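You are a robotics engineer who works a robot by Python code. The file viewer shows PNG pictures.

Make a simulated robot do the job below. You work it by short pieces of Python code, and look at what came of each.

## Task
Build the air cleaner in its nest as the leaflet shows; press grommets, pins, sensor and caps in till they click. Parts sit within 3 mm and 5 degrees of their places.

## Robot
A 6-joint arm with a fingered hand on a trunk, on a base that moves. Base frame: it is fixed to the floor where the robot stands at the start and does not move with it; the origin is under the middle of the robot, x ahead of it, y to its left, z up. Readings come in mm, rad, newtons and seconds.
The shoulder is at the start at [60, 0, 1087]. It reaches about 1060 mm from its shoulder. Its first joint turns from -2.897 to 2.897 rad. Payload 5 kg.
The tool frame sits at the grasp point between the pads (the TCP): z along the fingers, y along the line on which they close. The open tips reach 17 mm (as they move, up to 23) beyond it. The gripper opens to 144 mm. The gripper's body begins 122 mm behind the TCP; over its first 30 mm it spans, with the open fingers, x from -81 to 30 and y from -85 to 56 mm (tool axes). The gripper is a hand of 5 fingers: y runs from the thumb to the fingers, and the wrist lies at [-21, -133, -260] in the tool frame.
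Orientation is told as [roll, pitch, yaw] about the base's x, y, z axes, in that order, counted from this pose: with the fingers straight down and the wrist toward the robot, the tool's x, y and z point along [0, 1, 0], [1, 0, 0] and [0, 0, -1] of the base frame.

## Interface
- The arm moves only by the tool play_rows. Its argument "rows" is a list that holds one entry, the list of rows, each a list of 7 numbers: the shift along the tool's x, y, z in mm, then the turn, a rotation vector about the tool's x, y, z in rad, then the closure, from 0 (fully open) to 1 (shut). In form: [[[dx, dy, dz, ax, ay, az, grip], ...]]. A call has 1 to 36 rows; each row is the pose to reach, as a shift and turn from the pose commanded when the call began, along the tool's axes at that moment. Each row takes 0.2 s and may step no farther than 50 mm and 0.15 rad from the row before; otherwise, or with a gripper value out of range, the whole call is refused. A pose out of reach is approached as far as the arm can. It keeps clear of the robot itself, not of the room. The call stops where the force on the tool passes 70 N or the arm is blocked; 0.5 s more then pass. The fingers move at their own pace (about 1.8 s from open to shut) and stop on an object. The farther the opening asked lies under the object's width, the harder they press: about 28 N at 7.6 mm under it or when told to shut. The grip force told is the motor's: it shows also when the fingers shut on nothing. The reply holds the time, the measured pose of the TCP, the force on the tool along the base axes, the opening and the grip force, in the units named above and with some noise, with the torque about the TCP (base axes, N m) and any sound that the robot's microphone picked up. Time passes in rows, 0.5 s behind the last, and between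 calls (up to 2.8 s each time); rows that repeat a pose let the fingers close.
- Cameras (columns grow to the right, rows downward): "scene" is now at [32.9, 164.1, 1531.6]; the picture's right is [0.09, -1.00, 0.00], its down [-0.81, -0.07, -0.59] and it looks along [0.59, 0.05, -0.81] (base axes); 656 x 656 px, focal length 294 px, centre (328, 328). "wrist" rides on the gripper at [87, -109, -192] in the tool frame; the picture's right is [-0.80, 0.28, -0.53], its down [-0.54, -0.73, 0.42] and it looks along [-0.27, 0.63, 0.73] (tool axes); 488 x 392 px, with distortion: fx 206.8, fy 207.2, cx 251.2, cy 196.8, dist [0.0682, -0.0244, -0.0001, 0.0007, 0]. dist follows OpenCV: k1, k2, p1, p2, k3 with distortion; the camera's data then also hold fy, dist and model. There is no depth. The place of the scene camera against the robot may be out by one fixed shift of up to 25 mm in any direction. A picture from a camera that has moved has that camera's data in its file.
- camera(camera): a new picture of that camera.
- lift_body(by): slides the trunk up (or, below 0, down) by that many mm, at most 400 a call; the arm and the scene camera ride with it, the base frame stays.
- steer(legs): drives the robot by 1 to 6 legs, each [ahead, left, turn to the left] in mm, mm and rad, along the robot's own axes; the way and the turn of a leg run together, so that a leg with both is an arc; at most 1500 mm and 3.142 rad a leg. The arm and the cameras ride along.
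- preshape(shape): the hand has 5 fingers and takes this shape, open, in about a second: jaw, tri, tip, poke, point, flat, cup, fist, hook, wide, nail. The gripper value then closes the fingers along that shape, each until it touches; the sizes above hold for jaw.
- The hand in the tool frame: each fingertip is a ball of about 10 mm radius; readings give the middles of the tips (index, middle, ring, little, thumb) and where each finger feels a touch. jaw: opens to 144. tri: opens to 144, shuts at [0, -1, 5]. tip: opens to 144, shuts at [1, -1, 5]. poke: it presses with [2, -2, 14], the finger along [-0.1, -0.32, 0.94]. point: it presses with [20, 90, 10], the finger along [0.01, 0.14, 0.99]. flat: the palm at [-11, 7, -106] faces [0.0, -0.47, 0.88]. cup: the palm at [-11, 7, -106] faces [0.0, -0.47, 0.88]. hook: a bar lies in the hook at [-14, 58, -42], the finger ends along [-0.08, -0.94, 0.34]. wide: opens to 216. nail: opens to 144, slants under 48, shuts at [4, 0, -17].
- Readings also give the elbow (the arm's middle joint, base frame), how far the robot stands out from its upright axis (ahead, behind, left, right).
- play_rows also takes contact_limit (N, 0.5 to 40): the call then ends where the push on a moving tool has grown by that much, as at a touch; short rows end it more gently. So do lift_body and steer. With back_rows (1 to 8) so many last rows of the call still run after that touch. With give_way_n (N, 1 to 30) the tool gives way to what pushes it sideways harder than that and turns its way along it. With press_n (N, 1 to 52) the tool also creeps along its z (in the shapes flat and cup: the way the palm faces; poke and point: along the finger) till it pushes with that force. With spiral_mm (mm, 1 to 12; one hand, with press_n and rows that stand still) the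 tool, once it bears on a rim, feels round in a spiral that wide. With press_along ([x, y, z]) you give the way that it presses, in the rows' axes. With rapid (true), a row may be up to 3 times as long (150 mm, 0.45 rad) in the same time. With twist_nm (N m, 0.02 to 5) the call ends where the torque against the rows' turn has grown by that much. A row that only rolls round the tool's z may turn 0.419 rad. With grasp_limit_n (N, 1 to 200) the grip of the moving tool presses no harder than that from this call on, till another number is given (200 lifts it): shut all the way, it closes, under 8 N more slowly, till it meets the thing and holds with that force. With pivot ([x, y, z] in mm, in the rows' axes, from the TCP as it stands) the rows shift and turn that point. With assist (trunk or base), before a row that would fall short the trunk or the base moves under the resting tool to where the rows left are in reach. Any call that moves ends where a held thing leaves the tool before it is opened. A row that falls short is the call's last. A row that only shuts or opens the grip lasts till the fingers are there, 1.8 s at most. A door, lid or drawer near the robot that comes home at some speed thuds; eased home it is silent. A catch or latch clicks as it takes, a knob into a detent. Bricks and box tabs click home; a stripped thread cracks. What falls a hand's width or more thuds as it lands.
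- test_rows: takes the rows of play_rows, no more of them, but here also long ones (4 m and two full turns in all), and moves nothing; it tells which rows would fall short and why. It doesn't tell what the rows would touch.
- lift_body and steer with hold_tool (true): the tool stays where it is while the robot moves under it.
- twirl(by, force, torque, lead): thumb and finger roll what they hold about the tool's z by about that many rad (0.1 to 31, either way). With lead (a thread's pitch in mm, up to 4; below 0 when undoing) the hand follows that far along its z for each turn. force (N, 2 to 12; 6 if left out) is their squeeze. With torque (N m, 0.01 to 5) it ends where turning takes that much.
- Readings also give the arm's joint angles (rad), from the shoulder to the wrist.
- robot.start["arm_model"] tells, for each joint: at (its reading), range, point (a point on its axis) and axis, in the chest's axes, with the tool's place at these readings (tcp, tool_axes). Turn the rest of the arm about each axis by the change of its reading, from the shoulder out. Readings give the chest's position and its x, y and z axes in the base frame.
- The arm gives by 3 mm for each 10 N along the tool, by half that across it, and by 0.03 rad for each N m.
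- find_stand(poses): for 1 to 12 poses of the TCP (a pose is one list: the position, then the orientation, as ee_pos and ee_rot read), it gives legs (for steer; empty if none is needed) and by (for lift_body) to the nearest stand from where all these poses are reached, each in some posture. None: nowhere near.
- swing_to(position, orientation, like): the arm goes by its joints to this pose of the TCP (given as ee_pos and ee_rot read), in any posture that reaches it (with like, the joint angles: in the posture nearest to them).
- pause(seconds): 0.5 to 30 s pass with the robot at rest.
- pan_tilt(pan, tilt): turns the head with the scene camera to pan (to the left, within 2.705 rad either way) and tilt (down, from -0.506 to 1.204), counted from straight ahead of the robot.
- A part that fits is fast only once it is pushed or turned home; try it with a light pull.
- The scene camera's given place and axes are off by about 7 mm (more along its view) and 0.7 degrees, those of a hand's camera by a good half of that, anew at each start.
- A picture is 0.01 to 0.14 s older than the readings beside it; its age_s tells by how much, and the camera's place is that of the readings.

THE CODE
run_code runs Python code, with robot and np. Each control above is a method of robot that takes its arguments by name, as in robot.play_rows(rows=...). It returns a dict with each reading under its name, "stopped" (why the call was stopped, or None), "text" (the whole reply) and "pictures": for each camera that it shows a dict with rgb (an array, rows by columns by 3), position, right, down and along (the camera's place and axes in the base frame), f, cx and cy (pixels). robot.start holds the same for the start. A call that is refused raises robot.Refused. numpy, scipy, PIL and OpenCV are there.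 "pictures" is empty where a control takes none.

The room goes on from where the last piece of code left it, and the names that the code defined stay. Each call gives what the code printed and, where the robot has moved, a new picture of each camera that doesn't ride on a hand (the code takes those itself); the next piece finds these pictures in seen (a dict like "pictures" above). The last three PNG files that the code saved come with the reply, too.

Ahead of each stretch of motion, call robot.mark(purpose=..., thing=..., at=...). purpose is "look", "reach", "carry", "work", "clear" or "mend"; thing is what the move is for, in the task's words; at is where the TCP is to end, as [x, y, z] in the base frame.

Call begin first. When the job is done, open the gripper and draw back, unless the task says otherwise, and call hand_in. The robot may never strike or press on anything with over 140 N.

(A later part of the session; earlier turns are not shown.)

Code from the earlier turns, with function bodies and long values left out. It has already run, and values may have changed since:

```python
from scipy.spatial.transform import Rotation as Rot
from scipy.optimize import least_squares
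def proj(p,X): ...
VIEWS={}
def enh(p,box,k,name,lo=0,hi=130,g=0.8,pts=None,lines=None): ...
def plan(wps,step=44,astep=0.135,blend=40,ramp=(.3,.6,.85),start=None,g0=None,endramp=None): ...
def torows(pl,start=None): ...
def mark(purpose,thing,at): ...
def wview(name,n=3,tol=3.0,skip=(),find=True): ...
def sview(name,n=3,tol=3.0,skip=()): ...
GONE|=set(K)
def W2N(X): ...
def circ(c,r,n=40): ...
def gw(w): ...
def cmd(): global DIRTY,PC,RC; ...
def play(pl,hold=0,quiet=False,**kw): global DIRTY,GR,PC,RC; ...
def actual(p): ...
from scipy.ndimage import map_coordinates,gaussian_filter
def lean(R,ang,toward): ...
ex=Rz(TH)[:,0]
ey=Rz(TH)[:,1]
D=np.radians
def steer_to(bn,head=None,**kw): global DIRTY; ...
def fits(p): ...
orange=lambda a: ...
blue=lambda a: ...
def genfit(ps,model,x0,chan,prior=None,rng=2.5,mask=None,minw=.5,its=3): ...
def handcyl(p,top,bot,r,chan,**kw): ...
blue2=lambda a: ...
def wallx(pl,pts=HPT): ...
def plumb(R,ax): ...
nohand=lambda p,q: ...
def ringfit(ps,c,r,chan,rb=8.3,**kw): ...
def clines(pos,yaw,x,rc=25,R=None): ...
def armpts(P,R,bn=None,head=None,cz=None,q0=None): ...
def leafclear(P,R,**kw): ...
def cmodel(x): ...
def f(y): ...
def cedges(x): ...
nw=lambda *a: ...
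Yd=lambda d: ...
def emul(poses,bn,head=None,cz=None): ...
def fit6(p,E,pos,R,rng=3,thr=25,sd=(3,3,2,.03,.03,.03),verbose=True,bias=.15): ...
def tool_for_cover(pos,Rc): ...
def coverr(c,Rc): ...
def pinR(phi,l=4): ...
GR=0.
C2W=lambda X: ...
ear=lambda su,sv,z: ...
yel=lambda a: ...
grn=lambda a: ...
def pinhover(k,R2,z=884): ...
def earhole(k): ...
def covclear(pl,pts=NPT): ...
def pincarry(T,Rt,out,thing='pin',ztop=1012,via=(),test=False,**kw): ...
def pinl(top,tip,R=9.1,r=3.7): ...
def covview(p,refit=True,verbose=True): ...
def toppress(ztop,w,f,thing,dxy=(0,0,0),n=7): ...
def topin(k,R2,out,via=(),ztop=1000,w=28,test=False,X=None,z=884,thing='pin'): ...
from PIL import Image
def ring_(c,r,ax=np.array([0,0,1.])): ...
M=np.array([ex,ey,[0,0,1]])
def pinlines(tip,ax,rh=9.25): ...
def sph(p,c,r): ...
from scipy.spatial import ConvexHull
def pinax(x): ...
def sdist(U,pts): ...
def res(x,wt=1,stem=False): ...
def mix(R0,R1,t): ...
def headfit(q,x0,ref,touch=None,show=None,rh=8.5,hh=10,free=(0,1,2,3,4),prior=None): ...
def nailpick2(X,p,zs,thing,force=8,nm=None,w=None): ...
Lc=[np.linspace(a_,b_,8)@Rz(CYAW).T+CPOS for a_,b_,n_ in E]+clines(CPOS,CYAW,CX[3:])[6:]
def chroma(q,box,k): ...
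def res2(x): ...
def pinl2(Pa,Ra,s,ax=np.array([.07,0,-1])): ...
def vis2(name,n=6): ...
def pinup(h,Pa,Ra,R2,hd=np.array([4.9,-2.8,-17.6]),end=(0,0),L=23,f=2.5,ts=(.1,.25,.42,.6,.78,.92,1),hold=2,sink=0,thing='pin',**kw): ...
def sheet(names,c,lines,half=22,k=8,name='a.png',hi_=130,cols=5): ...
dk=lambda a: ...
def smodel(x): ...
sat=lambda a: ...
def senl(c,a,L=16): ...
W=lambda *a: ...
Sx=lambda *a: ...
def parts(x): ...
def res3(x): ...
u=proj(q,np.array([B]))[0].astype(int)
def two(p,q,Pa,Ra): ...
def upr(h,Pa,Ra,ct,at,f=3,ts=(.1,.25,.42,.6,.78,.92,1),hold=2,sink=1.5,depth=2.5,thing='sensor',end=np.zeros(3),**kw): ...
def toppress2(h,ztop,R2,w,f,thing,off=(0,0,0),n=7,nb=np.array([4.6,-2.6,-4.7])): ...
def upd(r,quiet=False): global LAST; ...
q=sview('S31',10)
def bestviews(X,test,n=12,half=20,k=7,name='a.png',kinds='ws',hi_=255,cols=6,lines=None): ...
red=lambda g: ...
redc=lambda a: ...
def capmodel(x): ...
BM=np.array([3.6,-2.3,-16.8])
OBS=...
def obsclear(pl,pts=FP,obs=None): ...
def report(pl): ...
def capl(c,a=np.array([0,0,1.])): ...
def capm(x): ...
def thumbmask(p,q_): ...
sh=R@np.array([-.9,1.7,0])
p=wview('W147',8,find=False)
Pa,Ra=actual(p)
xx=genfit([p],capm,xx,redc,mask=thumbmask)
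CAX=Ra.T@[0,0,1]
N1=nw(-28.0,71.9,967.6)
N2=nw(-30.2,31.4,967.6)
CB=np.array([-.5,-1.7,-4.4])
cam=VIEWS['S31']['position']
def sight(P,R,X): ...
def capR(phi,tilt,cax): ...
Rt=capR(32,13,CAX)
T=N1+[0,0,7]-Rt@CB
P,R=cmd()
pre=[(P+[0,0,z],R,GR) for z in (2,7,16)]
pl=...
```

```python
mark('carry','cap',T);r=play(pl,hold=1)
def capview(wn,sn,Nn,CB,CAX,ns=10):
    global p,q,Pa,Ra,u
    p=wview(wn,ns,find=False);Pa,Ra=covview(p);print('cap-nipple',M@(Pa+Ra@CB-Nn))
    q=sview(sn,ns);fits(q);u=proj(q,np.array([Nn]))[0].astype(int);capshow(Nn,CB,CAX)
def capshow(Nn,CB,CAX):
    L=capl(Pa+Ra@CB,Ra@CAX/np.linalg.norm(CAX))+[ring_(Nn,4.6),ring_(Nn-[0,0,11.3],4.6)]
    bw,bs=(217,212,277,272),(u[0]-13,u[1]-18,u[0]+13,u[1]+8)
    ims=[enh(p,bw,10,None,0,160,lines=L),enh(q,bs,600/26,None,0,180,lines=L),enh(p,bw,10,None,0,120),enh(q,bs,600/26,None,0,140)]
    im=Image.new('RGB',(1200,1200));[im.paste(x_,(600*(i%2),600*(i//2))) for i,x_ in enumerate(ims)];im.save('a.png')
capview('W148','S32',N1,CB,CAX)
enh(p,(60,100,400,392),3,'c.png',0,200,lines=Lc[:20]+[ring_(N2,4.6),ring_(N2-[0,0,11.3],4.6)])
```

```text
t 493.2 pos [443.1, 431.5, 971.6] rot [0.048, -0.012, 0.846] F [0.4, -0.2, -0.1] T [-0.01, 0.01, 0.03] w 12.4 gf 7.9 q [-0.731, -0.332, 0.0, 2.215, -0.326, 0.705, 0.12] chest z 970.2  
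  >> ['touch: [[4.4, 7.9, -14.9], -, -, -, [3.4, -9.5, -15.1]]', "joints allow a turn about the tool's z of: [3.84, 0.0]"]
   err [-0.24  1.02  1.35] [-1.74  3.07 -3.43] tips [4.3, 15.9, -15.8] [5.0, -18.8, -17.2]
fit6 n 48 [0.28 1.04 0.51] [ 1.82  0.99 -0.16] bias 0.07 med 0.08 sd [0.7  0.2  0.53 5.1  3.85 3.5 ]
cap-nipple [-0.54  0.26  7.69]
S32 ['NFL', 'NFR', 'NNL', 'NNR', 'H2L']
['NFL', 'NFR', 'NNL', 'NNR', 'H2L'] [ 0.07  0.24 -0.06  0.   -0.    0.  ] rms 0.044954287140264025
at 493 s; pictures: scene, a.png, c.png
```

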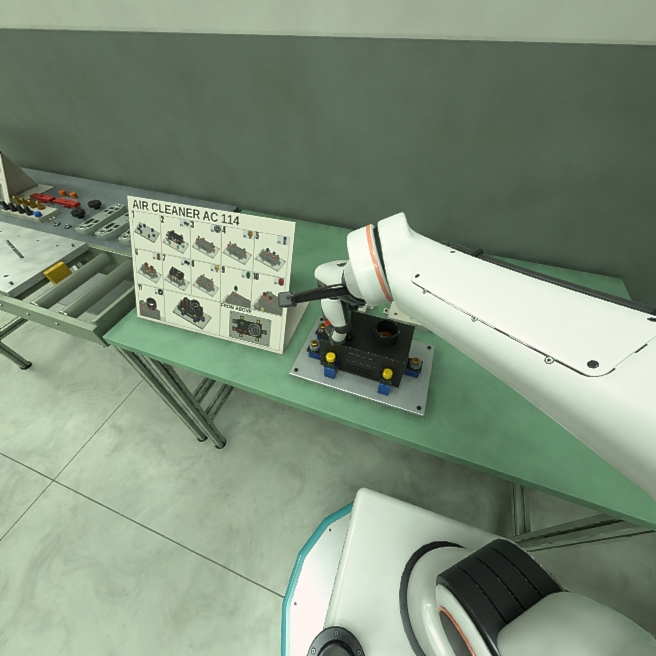

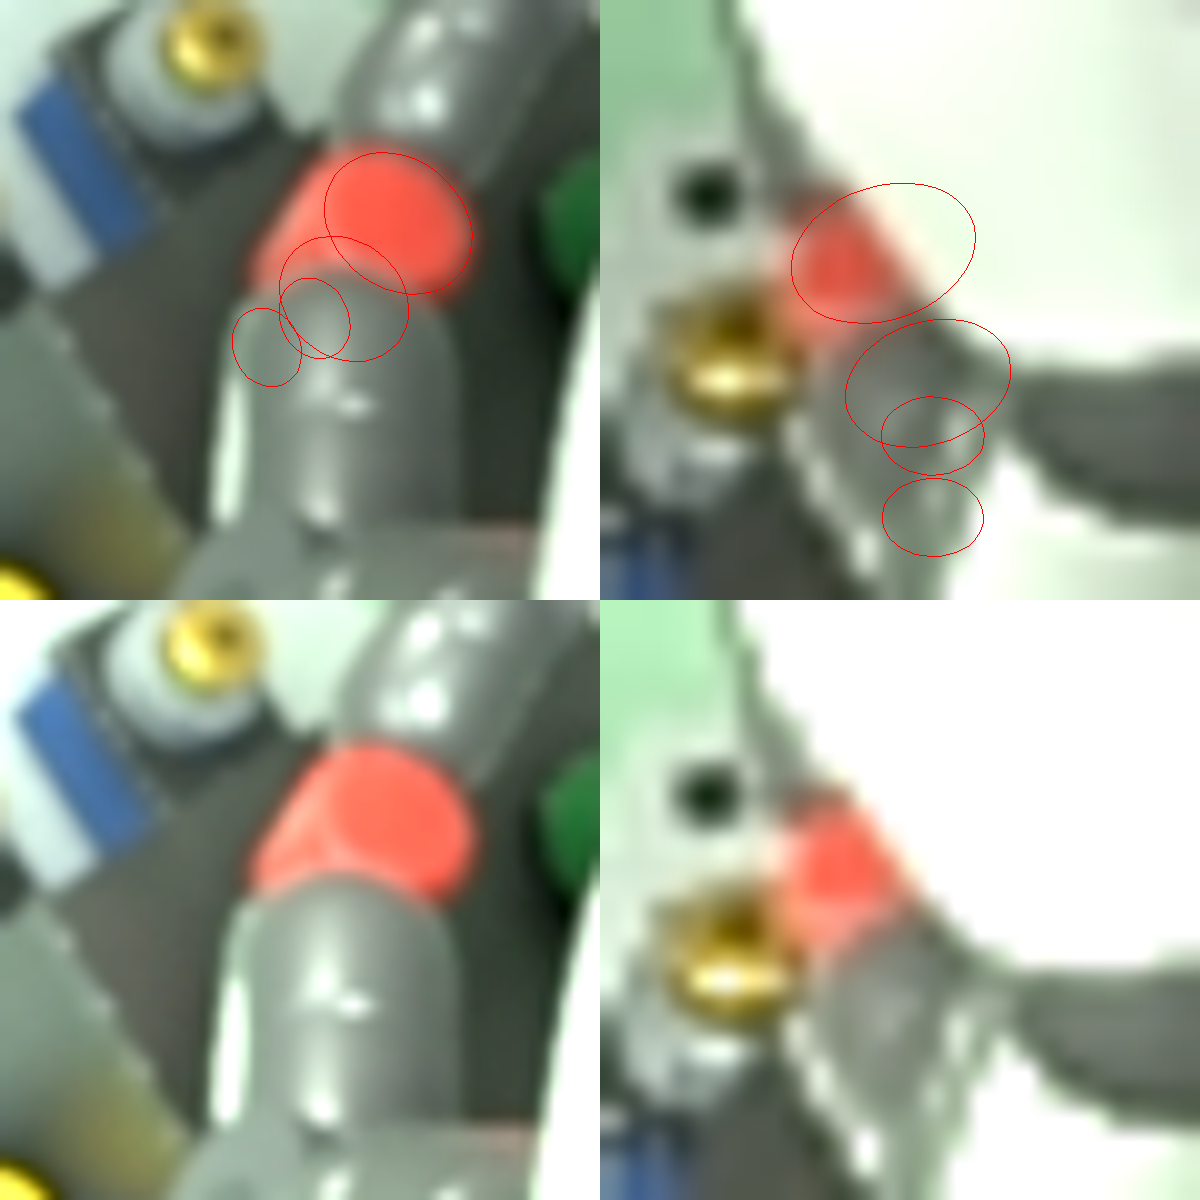

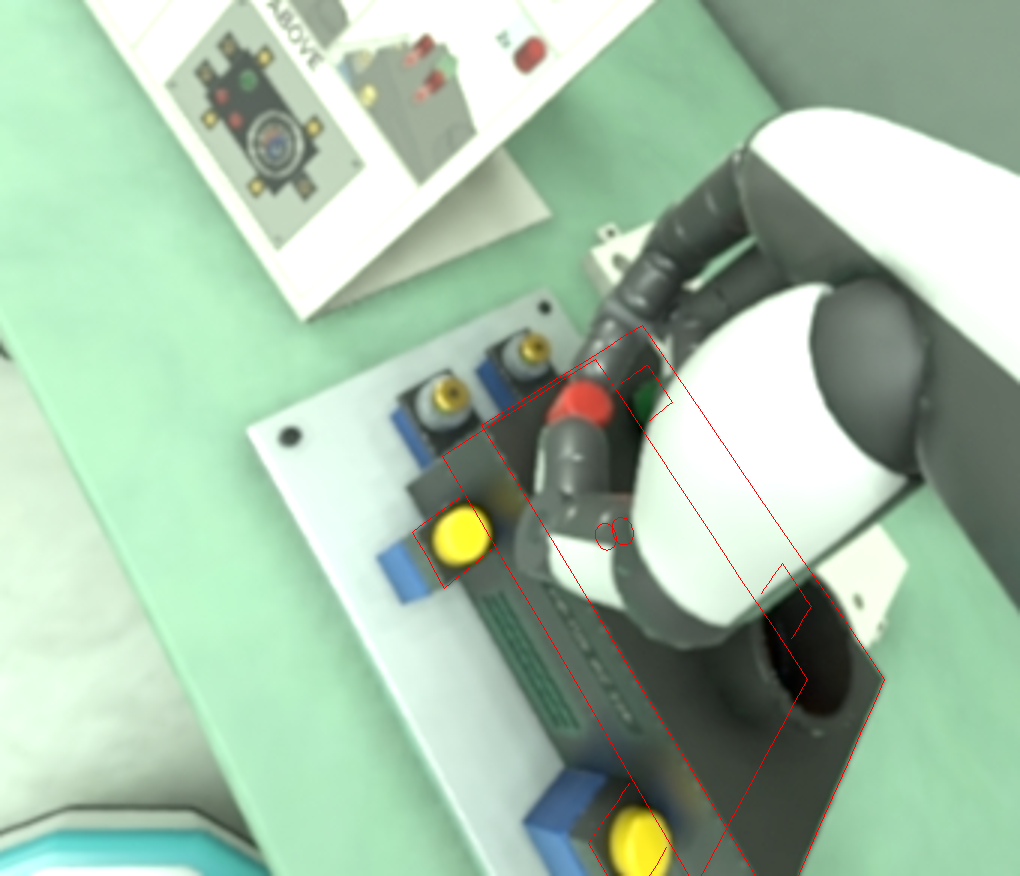

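```python
def capfit(q_,x0,prior=None,rb=7.5,rt=8.3,H=17,bias=.0,verbose=True,sdax=(.3,.3)):
    """x: bottom centre (tool), axis x,y (tool)"""
    g=gaussian_filter(redc(q_['rgb'].astype(float)),.4);Pq,Rq=actual(q_);x=np.array(x0,float);balls=q_['tips'][[0,4]];bu=proj(q_,Pq+balls@Rq.T)
    axf=lambda x:np.array([x[3],x[4],-np.sqrt(1-x[3]**2-x[4]**2)])
    def model(x):
        a=Rq@axf(x);c=Pq+Rq@x[:3];return np.r_[ring_(c,rb,a)[:-1],ring_(c+(H-3.3)*a,rt,a)[:-1],ring_(c+(H-.4)*a,rt,a)[:-1]]
    for it in range(4):
        U=proj(q_,model(x));h=ConvexHull(U).vertices;O=[]
        for i,j in zip(h,np.roll(h,-1)):
            d=U[j]-U[i];L=np.linalg.norm(d);n=np.array([d[1],-d[0]])/L;k=max(1,int(L/1.2))
            for t in (np.arange(k)+.5)/k:
                u_=U[i]+t*d
                if np.linalg.norm(u_-bu[1]-[1,0])<12.5 or (np.linalg.norm(u_-bu[0])<9.5 and MASKI): continue
                s_=np.arange(-2.5,2.51,.1);pr_=map_coordinates(g,[u_[1]+s_*n[1],u_[0]+s_*n[0]],order=1);w=-np.gradient(pr_)
                if w.max()<.8: continue
                w=np.clip(w-w.max()*.4,0,None);O.append(u_+n*(w*s_).sum()/w.sum())
        O=np.array(O)
        def f(y):
            r_=list((sdist(proj(q_,model(y)),O)-bias)/.3);a=axf(y)
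            d_=[np.linalg.norm((b_-y[:3])-((b_-y[:3])@a)*a) for b_ in balls]
            r_+=[(d_[0]-d_[1])/1.2,(y[3]-x0[3])/sdax[0],(y[4]-x0[4])/sdax[1]]
            return np.array(r_+(prior(y) if prior else []))
        o=least_squares(f,x,loss='soft_l1');x=o.x
    a=axf(x)
    if verbose: print(q_['name'],'bottom',x[:3],'ax',a,'top',x[:3]+H*a,'n',len(O),'cost %.1f'%o.cost,'sd',np.sqrt(np.diag(np.linalg.pinv(o.jac.T@o.jac))),'ball heights',[(b_-x[:3])@a for b_ in balls])
    return x[:3],a
MASKI=False
for n in ('W146','W147'):
    q_=VIEWS[n];Pq,Rq=actual(q_);capfit(q_,np.r_[CB,CAX[:2]],prior=lambda y:[((Pq+Rq@y[:3])[2]-851.5)/.3])
for z0 in (-4.4,-2.5,-1):
    cb,ca=capfit(p,np.r_[CB,CAX[:2]],prior=lambda y:[(y[2]-z0)/.3])
cb,ca=capfit(p,np.r_[CB,CAX[:2]],prior=lambda y:[(y[2]+3)/1.5]);print(M@(Pa+Ra@cb-N1),np.degrees(np.arcsin(M@Ra@ca))[:2]);capshow(N1,cb,ca)
```

```text
W146 bottom [-0.29 -1.67 -4.28] ax [ 0.19  0.12 -0.97] top [  2.88   0.45 -20.84] n 38 cost 15.7 sd [0.22 0.62 0.35 0.02 0.06] ball heights [np.float64(14.3620281090245), np.float64(10.140957437639813)]
W147 bottom [ 1.13 -1.69 -4.15] ax [ 0.11  0.11 -0.99] top [  2.95   0.2  -20.94] n 33 cost 10.9 sd [0.25 0.65 0.41 0.02 0.06] ball heights [np.float64(15.274217918219794), np.float64(12.09763394975023)]
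W148 bottom [ 3.01 -3.01 -4.63] ax [ 0.09  0.16 -0.98] top [  4.49  -0.24 -21.33] n 35 cost 13.9 sd [0.29 0.71 0.38 0.03 0.07] ball heights [np.float64(14.183859162716887), np.float64(9.948521540313076)]
W148 bottom [ 2.26 -1.65 -2.86] ax [ 0.08  0.15 -0.99] top [  3.56   0.89 -19.62] n 35 cost 17.7 sd [0.34 0.78 0.57 0.03 0.08] ball heights [np.float64(15.536518922536581), np.float64(11.78828300163151)]
W148 bottom [ 1.61 -0.52 -1.4 ] ax [ 0.07  0.14 -0.99] top [  2.81   1.82 -18.2 ] n 35 cost 21.0 sd [0.37 0.82 0.64 0.04 0.08] ball heights [np.float64(16.670515577714866), np.float64(13.334303021707505)]
W148 bottom [ 3.43 -3.78 -5.49] ax [ 0.08  0.19 -0.98] top [  4.85  -0.61 -22.13] n 35 cost 13.6 sd [0.41 0.87 0.75 0.03 0.07] ball heights [np.float64(13.842753274911024), np.float64(8.789093283412194)]
[-4.37  2.44  8.93] [7.36 7.23]
at 493 s; pictures: a.png
```

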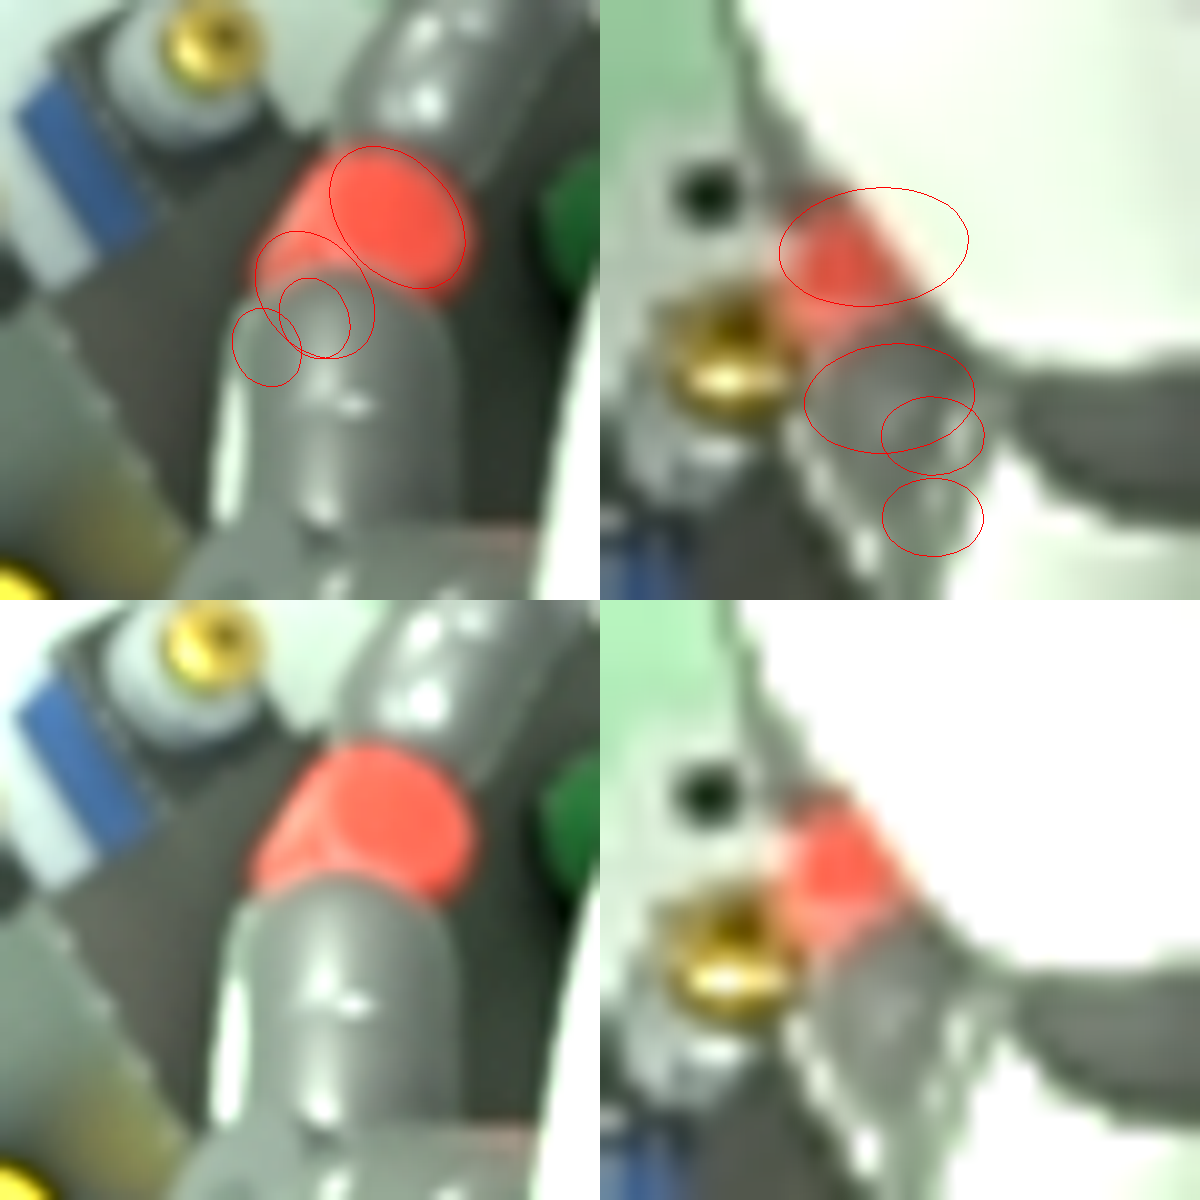

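```python
def capm3(x): return np.r_[circ([x[0],x[1],851.5],x[2],40)[:-1],circ([x[0],x[1],x[4]-3],x[3],40)[:-1],circ([x[0],x[1],x[4]],x[3],40)[:-1]]
x3=genfit([VIEWS['W146']],capm3,[1032,306.8,7.5,8.3,868],redc,mask=lambda p_,q_:np.linalg.norm(q_-proj(p_,(actual(p_)[0]+actual(p_)[1]@p_['tips'][4])[None])[0]-[1,0])>12.5,prior=dict(sd=[3,3,1,1,.5]))
kw=dict(rb=x3[2],rt=x3[3],H=x3[4]-851.5+.4)
for n in ('W146','W147'):
    q_=VIEWS[n];Pq,Rq=actual(q_);capfit(q_,np.r_[CB,CAX[:2]],prior=lambda y:[((Pq+Rq@y[:3])[2]-851.5)/.3],sdax=(.3,.04),**kw)
for z0 in (-4.4,-3,-1.5):
    cb,ca=capfit(p,np.r_[CB,CAX[:2]],prior=lambda y:[(y[2]-z0)/.3],sdax=(.3,.05),**kw);print('   ',M@(Pa+Ra@cb-N1))
ims=[enh(VIEWS[n],(232,217,272,257),15,None,0,h_) for n,h_ in (('W146',160),('W147',160),('W148',240))]
im=Image.new('RGB',(1800,600));[im.paste(x_,(600*i,0)) for i,x_ in enumerate(ims)];im.save('a.png')
```

```text
fit [1031.83  306.89    8.33    8.69  867.91] n 33 med 0.11
W146 bottom [-1.36 -1.49 -4.35] ax [ 0.27  0.09 -0.96] top [  3.2   -0.03 -20.47] n 38 cost 5.5 sd [0.2  0.39 0.28 0.02 0.03] ball heights [np.float64(13.89283188691946), np.float64(11.258354601624157)]
W147 bottom [ 0.07 -1.85 -4.3 ] ax [ 0.2   0.09 -0.98] top [  3.45  -0.28 -20.69] n 32 cost 3.8 sd [0.22 0.44 0.3  0.02 0.04] ball heights [np.float64(15.195309316849228), np.float64(12.481436817043036)]
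W148 bottom [ 1.88 -2.79 -4.47] ax [ 0.18  0.12 -0.98] top [  4.85  -0.73 -20.89] n 34 cost 8.2 sd [0.26 0.56 0.29 0.02 0.05] ball heights [np.float64(13.788493537429979), np.float64(11.021572060501933)]
    [-2.72  1.69  7.85]
W148 bottom [ 1.32 -1.81 -3.18] ax [ 0.17  0.11 -0.98] top [  4.23   0.07 -19.63] n 34 cost 10.1 sd [0.27 0.55 0.37 0.02 0.05] ball heights [np.float64(14.844598321135706), np.float64(12.455210103016269)]
    [-1.61  1.8   6.55]
W148 bottom [ 0.71 -0.76 -1.73] ax [ 0.16  0.11 -0.98] top [  3.48   1.05 -18.21] n 34 cost 12.8 sd [0.28 0.55 0.41 0.02 0.05] ball heights [np.float64(16.181083290844764), np.float64(13.937466022059413)]
    [-0.42  1.9   5.08]
at 493 s; pictures: a.png
```

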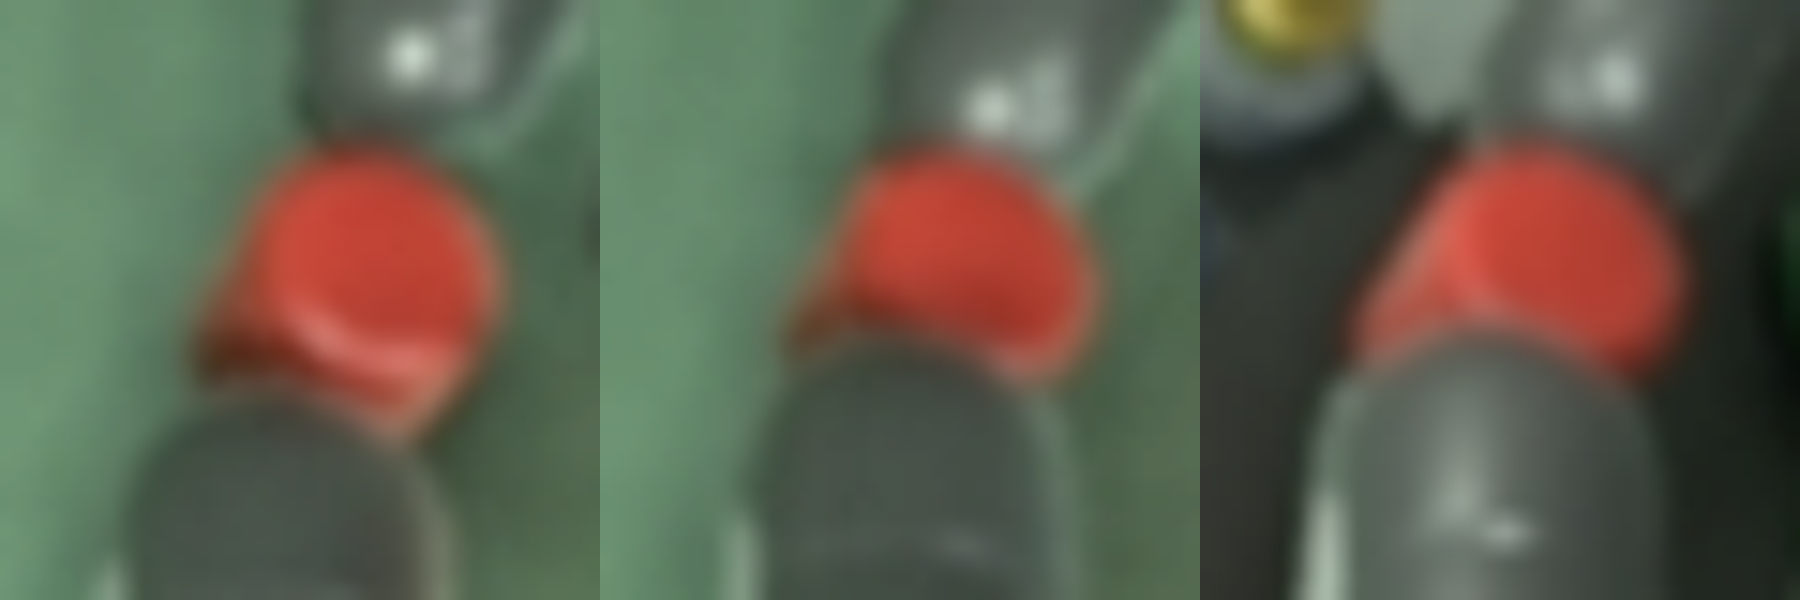

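```python
CB=np.array([1.6,-2.3,-3.8]);CAX=np.array([.17,.10,-.98]);P,R=cmd();d=M@(Pa+Ra@CB-N1);print(d)
R2=lean(R,D(5),ey);S0=P+R@CB;S1=S0+M.T@(np.array([0,1.0,2.8])-d)
pl=[(S0+(S1-S0)*t-mix(R,R2,t)@CB,mix(R,R2,t),GR) for t in (.45,.85,1)]
mark('carry','cap',pl[-1][0]);r=play(pl,hold=1)
capview('W149','S33',N1,CB,CAX);print(np.degrees(np.arcsin(M@Ra@CAX))[:2])
cb,ca=capfit(p,np.r_[CB,CAX[:2]],prior=lambda y:[(y[2]+3.8)/.3],sdax=(.3,.05),**kw);print('   ',M@(Pa+Ra@cb-N1))
```

```text
[-2.17  1.75  7.17]
t 494.5 pos [446.6, 429.8, 965.4] rot [-0.026, 0.028, 0.848] F [0.6, 0.6, 0.0] T [-0.03, 0.01, 0.01] w 12.9 gf 7.9 q [-0.773, -0.288, 0.0, 2.175, -0.459, 0.778, 0.182] chest z 970.2  
  >> ['touch: [[4.4, 8.8, -16.4], -, -, -, [4.2, -10.5, -17.3]]', "joints allow a turn about the tool's z of: [3.665, -2.269]"]
   err [ 0.87 -0.27 -0.49] [ 2.94 -1.02 -0.91] tips [4.1, 14.8, -16.3] [5.0, -19.3, -18.2]
fit6 n 38 [ 0.41  0.24 -0.17] [0.27 1.2  2.36] bias 0.08 med 0.07 sd [0.95 0.25 0.53 3.88 4.06 4.11]
cap-nipple [0.94 0.22 1.71]
S33 ['NFL', 'NFR', 'NNL', 'NNR', 'H1R', 'H2L']
['NFL', 'NFR', 'NNL', 'NNR', 'H1R', 'H2L'] [-0.2   0.16  0.15  0.   -0.    0.  ] rms 0.06494402956474819
[ 0.28 13.53]
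W149 bottom [ 1.35 -2.21 -4.02] ax [ 0.17  0.11 -0.98] top [  4.25  -0.4  -20.48] n 34 cost 10.7 sd [0.26 0.51 0.41 0.02 0.04] ball heights [np.float64(14.323182023472464), np.float64(12.680200287707892)]
    [1.15 0.06 1.94]
at 494 s; pictures: scene, a.png
```

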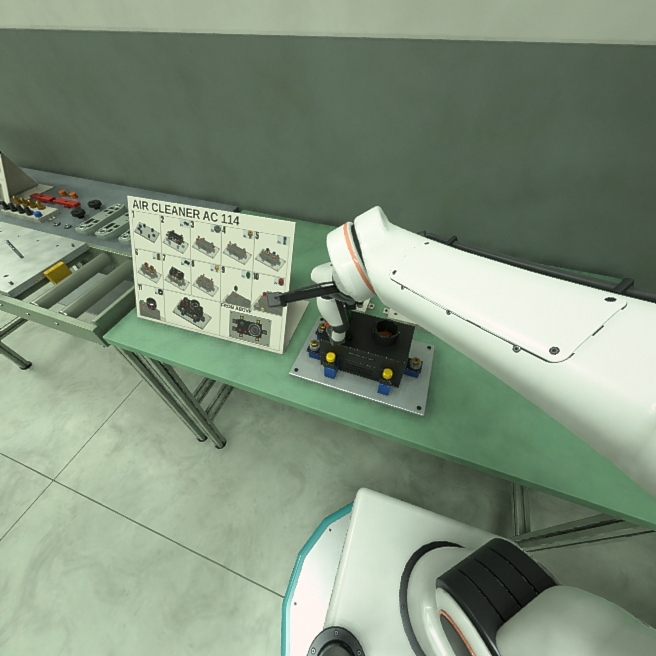

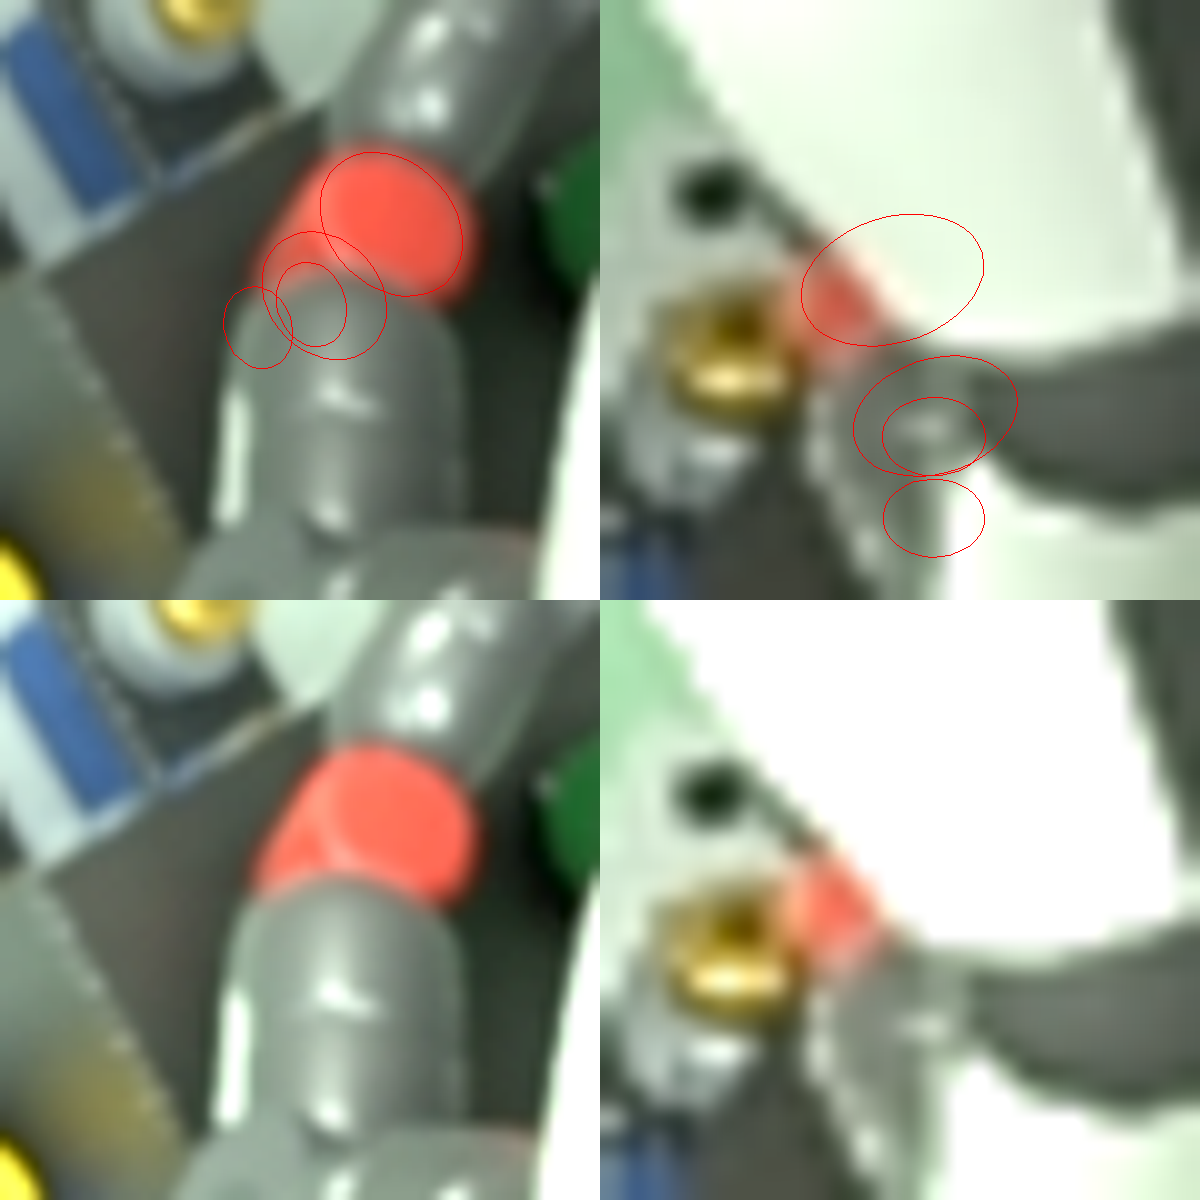

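```python
P,R=cmd();dn=list(R.T@[0,0,-1]);T=P-.6*ex+.6*ey;mark('work','cap',T-[0,0,13])
r=play([(T-ey*s_-[0,0,z_],R,GR) for s_,z_ in ((0,.3),(0,1.3),(0,2),(.4,2.3),(.9,2.6),(1.3,2.8))],hold=2,press_n=2,press_along=dn)
capview('W150','S34',N1,CB,CAX)
cb,ca=capfit(p,np.r_[CB,CAX[:2]],prior=lambda y:[(y[2]+3.8)/.3],sdax=(.3,.05),**kw);print('   ',M@(Pa+Ra@cb-N1))
```

```text
t 496.3 pos [445.6, 430.4, 961.6] rot [-0.026, 0.028, 0.848] F [-1.0, -0.9, 1.1] T [0.02, 0.01, 0.05] w 13.5 gf 7.6 q [-0.773, -0.286, 0.0, 2.185, -0.457, 0.764, 0.19] chest z 970.3  
  >> ['mean force: [-0.93, -0.9, 1.5]', 'touch: [[3.8, 8.4, -16.1], -, -, -, [3.3, -10.5, -15.6]]', "joints allow a turn about the tool's z of: [3.665, -2.269]"]
   err [ 0.24  1.18 -1.49] [ 2.94 -1.02 -0.91] tips [4.1, 14.8, -16.3] [3.8, -19.1, -18.8]
fit6 n 35 [0.57 1.64 0.72] [-0.36  0.21 -0.3 ] bias 0.08 med 0.07 sd [0.94 0.27 0.56 3.96 3.56 3.78]
cap-nipple [-0.56 -0.33 -2.89]
S34 ['NFL', 'NFR', 'NNL', 'NNR', 'H1R', 'H2L']
['NFL', 'NFR', 'NNL', 'NNR', 'H1R', 'H2L'] [-0.08  0.16  0.01  0.   -0.   -0.  ] rms 0.09833593285007794
W150 bottom [ 1.31 -1.94 -4.12] ax [ 0.15  0.11 -0.98] top [  3.79  -0.17 -20.65] n 34 cost 10.8 sd [0.28 0.52 0.51 0.02 0.04] ball heights [np.float64(14.160865826780359), np.float64(12.994627344998737)]
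    [-0.1  -0.38 -2.57]
at 496 s; pictures: scene, a.png
```

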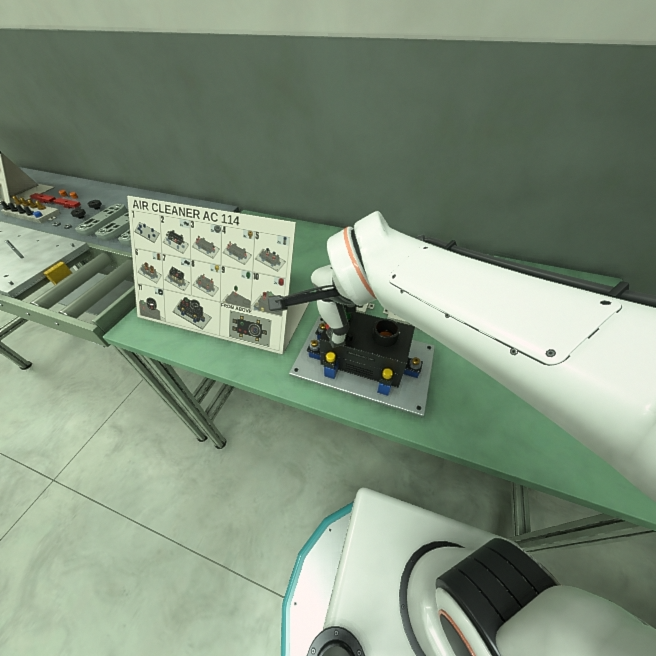

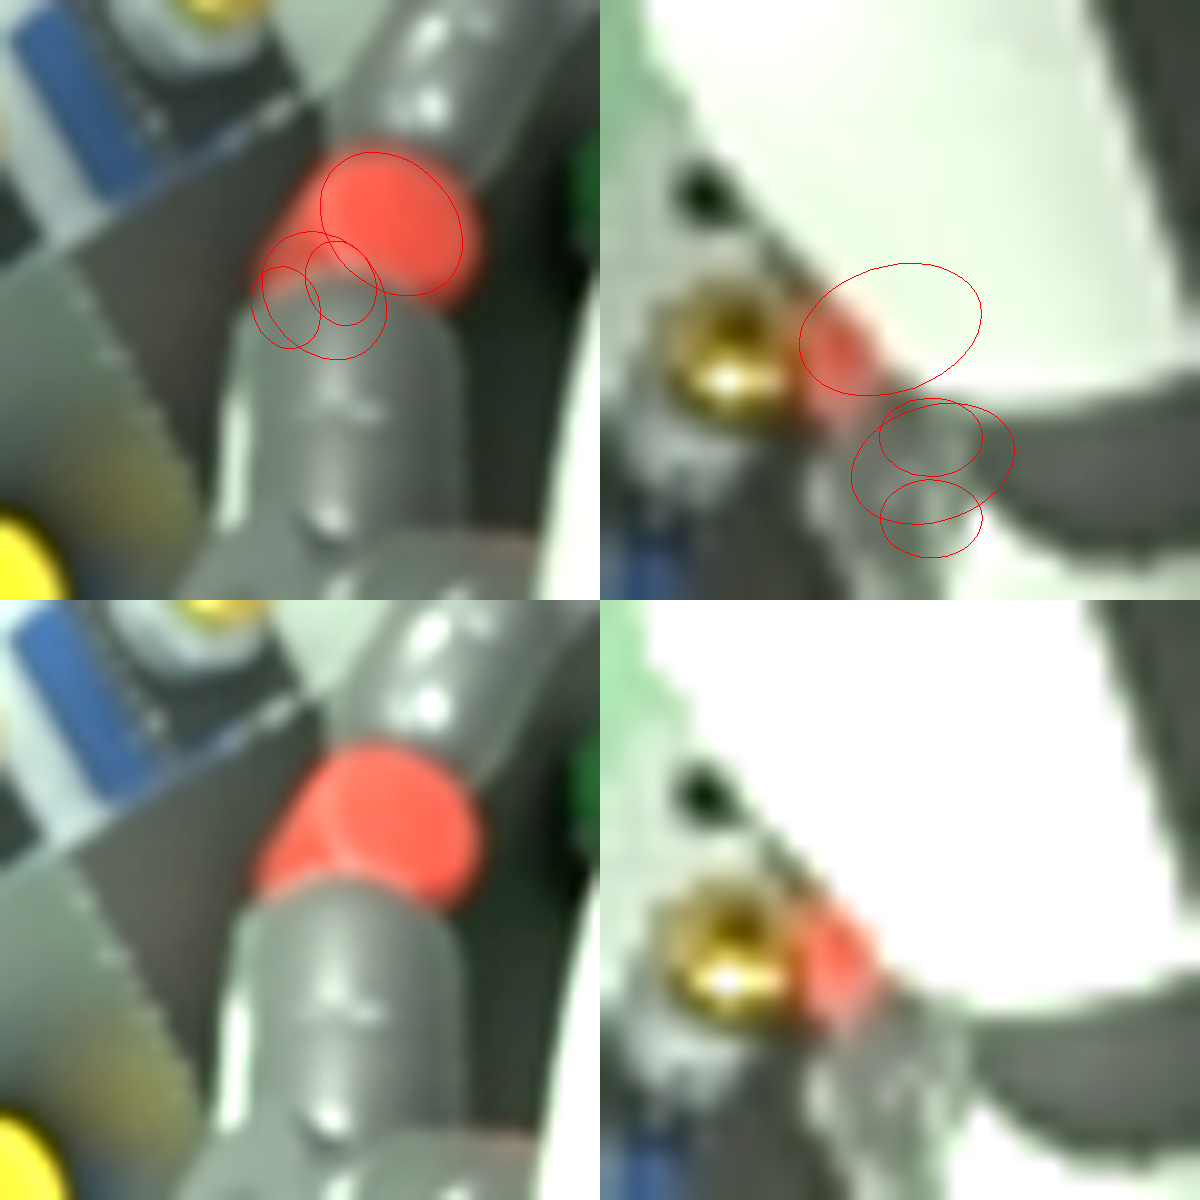

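```python
CB=np.array([1.4,-2.0,-4.0]);CAX=np.array([.16,.09,-.98])
r=upr(N1,Pa,Ra,CB,CAX,f=3,depth=1.5,sink=1.5,thing='cap',end=-.3*ex,grasp_limit_n=12,hold=3)
capview('W151','S35',N1,CB,CAX)
cb,ca=capfit(p,np.r_[CB,CAX[:2]],prior=lambda y:[(y[2]+3.8)/1],sdax=(.3,.05),**kw);print('   ',M@(Pa+Ra@cb-N1),np.degrees(np.arcsin(M@Ra@ca))[:2])
```

```text
pivot [-0.19 -0.07 -1.5 ]
[11.7, 11.8, 11.9, 11.6, 11.0, 10.5, 10.2]
t 498.5 pos [444.7, 430.8, 955.2] rot [0.158, -0.087, 0.846] F [-0.1, -1.4, 2.8] T [0.03, 0.0, 0.0] w 11.9 gf 11.7 q [-0.648, -0.374, 0.0, 2.328, -0.01, 0.513, -0.059] chest z 970.3  
  >> ['mean force: [0.02, -1.36, 1.32]', 'touch: [[4.8, 7.9, -16.6], -, -, -, [1.9, -10.0, -15.0]]', "joints allow a turn about the tool's z of: [0.0, 0.0]"]
   err [ 0.12  0.73 -4.91] [-1.42 -1.71  2.3 ] tips [4.1, 14.8, -16.3] [2.0, -18.2, -18.6]
fit6 n 38 [ 0.61  0.63 -0.54] [ 0.54 -2.47 -0.26] bias 0.10 med 0.06 sd [0.83 0.14 0.44 3.96 5.24 3.77]
cap-nipple [-0.55  0.41 -7.79]
S35 ['NFL', 'NFR', 'NNL', 'NNR']
['NFL', 'NFR', 'NNL', 'NNR'] [ 0.65  0.6  -0.71 -0.    0.   -0.  ] rms 0.9255031203123294
W151 bottom [ 1.51 -3.33 -5.61] ax [ 0.14  0.12 -0.98] top [  3.86  -1.27 -22.13] n 34 cost 8.7 sd [0.34 0.63 0.74 0.02 0.04] ball heights [np.float64(13.086920893424644), np.float64(11.003925792146447)]
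    [-1.72 -0.49 -6.3 ] [2.36 0.22]
at 499 s; pictures: scene, a.png
```

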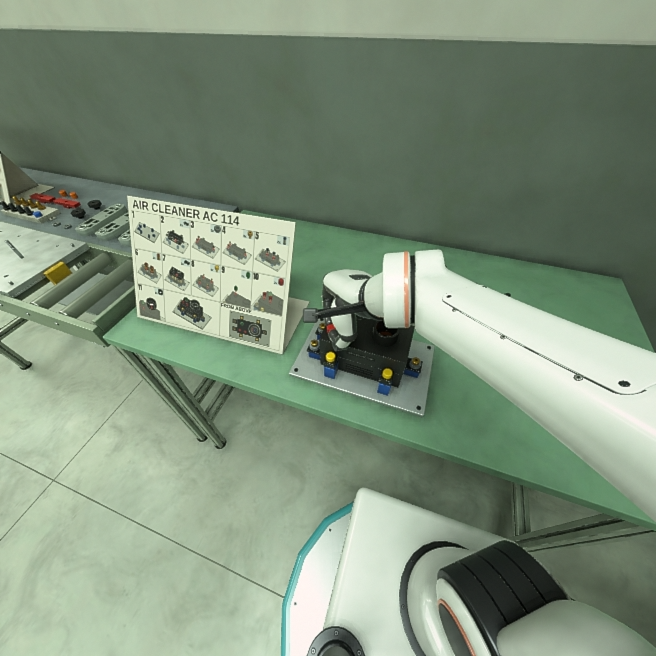

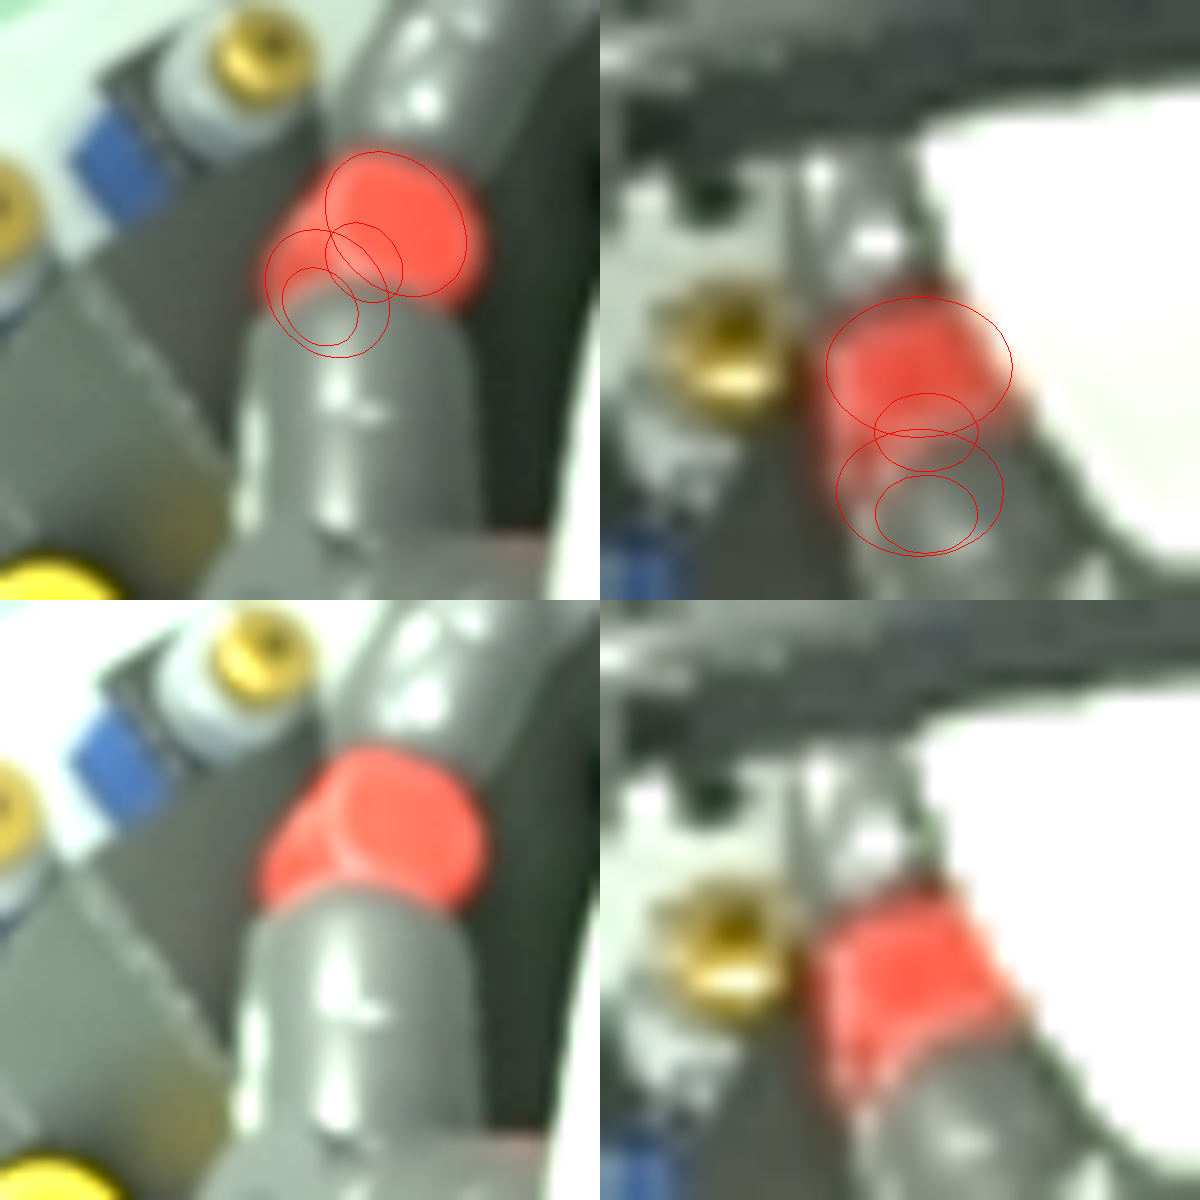

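```python
print([j['range'] for j in robot.start['arm_model']['joints']] if 'joints' in robot.start['arm_model'] else robot.start['arm_model'])
P,R=cmd();dn=list(R.T@[0,0,-1]);R2=lean(R,D(2),ey-ex*.3);S0=P+R@CB
pl=[(S0-[0,0,z_]-ey*.3*t-mix(R,R2,t)@CB,mix(R,R2,t),GR) for t,z_ in ((.5,.5),(1,1))]
print(robot.test_rows(rows=[torows(pl+[(pl[-1][0]-[0,0,8],R2,GR)],cmd())])['text'].split('\n')[0])
mark('work','cap',P-[0,0,4]);r=play(pl,hold=5,press_n=8,press_along=dn,grasp_limit_n=14)
capview('W152','S36',N1,CB,CAX,6)
cb,ca=capfit(p,np.r_[CB,CAX[:2]],prior=lambda y:[(y[2]+3.8)/1.5],sdax=(.3,.05),**kw);print('   ',M@(Pa+Ra@cb-N1),np.degrees(np.arcsin(M@Ra@ca))[:2])
```

```text
{'at': [0.62762, -0.25587, 0.0, 1.93225, 0.13614, 1.1322, -1.09676], 'range': [[-2.86234, 2.86234], [-1.46608, 2.05949], [0.0, 0.0], [0.03491, 2.56563], [-2.86234, 2.86234], [-2.86234, 2.86234], [-3.00197, 3.00197]], 'point': [[59.7, 0.0, -171.4], [59.6, 0.0, 0.3], [37.9, 15.8, 102.9], [17.7, 30.3, 352.4], [126.7, -48.8, 377.5], [351.3, -211.7, 348.2], [393.4, -211.7, 292.3]], 'axis': [[0.0003, 0.0, -1.0], [0.5872, 0.8094, 0.0002], [0.0, 0.0, 0.0], [0.5872, 0.8094, 0.0002], [0.8049, -0.584, -0.1051], [0.9164, 0.395, 0.0645], [0.6021, -0.0001, -0.7985]], 'slides': [False, False, False, False, False, False, False], 'tcp': [484.7, -190.4, 88.0], 'tool_axes': [[0.0002, 1.0, 0.0], [1.0, -0.0002, 0.0003], [0.0003, 0.0, -1.0]]}
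every row is in reach
t 500.1 pos [445.2, 429.8, 953.3] rot [0.129, -0.085, 0.847] F [0.9, -3.6, 7.1] T [0.03, 0.06, 0.01] w 12.7 gf 14.5 q [-0.667, -0.368, 0.0, 2.323, -0.093, 0.517, 0.007] chest z 970.4  
  >> ['mean force: [-0.01, -3.72, 7.61]', 'touch: [[4.9, 8.7, -16.7], -, -, -, [1.7, -9.9, -14.4]]', "joints allow a turn about the tool's z of: [0.0, 0.0]"]
   err [ 0.67 -0.75  0.9 ] [ 7.06 -2.88  0.92] tips [5.5, 14.8, -16.6] [2.7, -18.0, -19.1]
fit6 n 35 [ 0.24  0.23 -0.73] [ 0.5  -1.02 -0.51] bias 0.10 med 0.08 sd [0.79 0.17 0.46 4.   3.89 3.54]
cap-nipple [-0.02 -0.31 -9.59]
S36 ['NFR', 'NNL', 'NNR']
['NFR', 'NNL', 'NNR'] [ 0.2   0.31 -0.06  0.    0.    0.  ] rms 0.03746330808634436
W152 bottom [ 2.64 -2.65 -6.46] ax [ 0.1   0.08 -0.99] top [  4.28  -1.27 -23.13] n 34 cost 7.8 sd [0.35 0.6  0.78 0.02 0.04] ball heights [np.float64(11.76838692015265), np.float64(11.291480839195065)]
    [-1.24  0.01 -7.05] [ 0.87 -1.57]
at 500 s; pictures: scene, a.png
```

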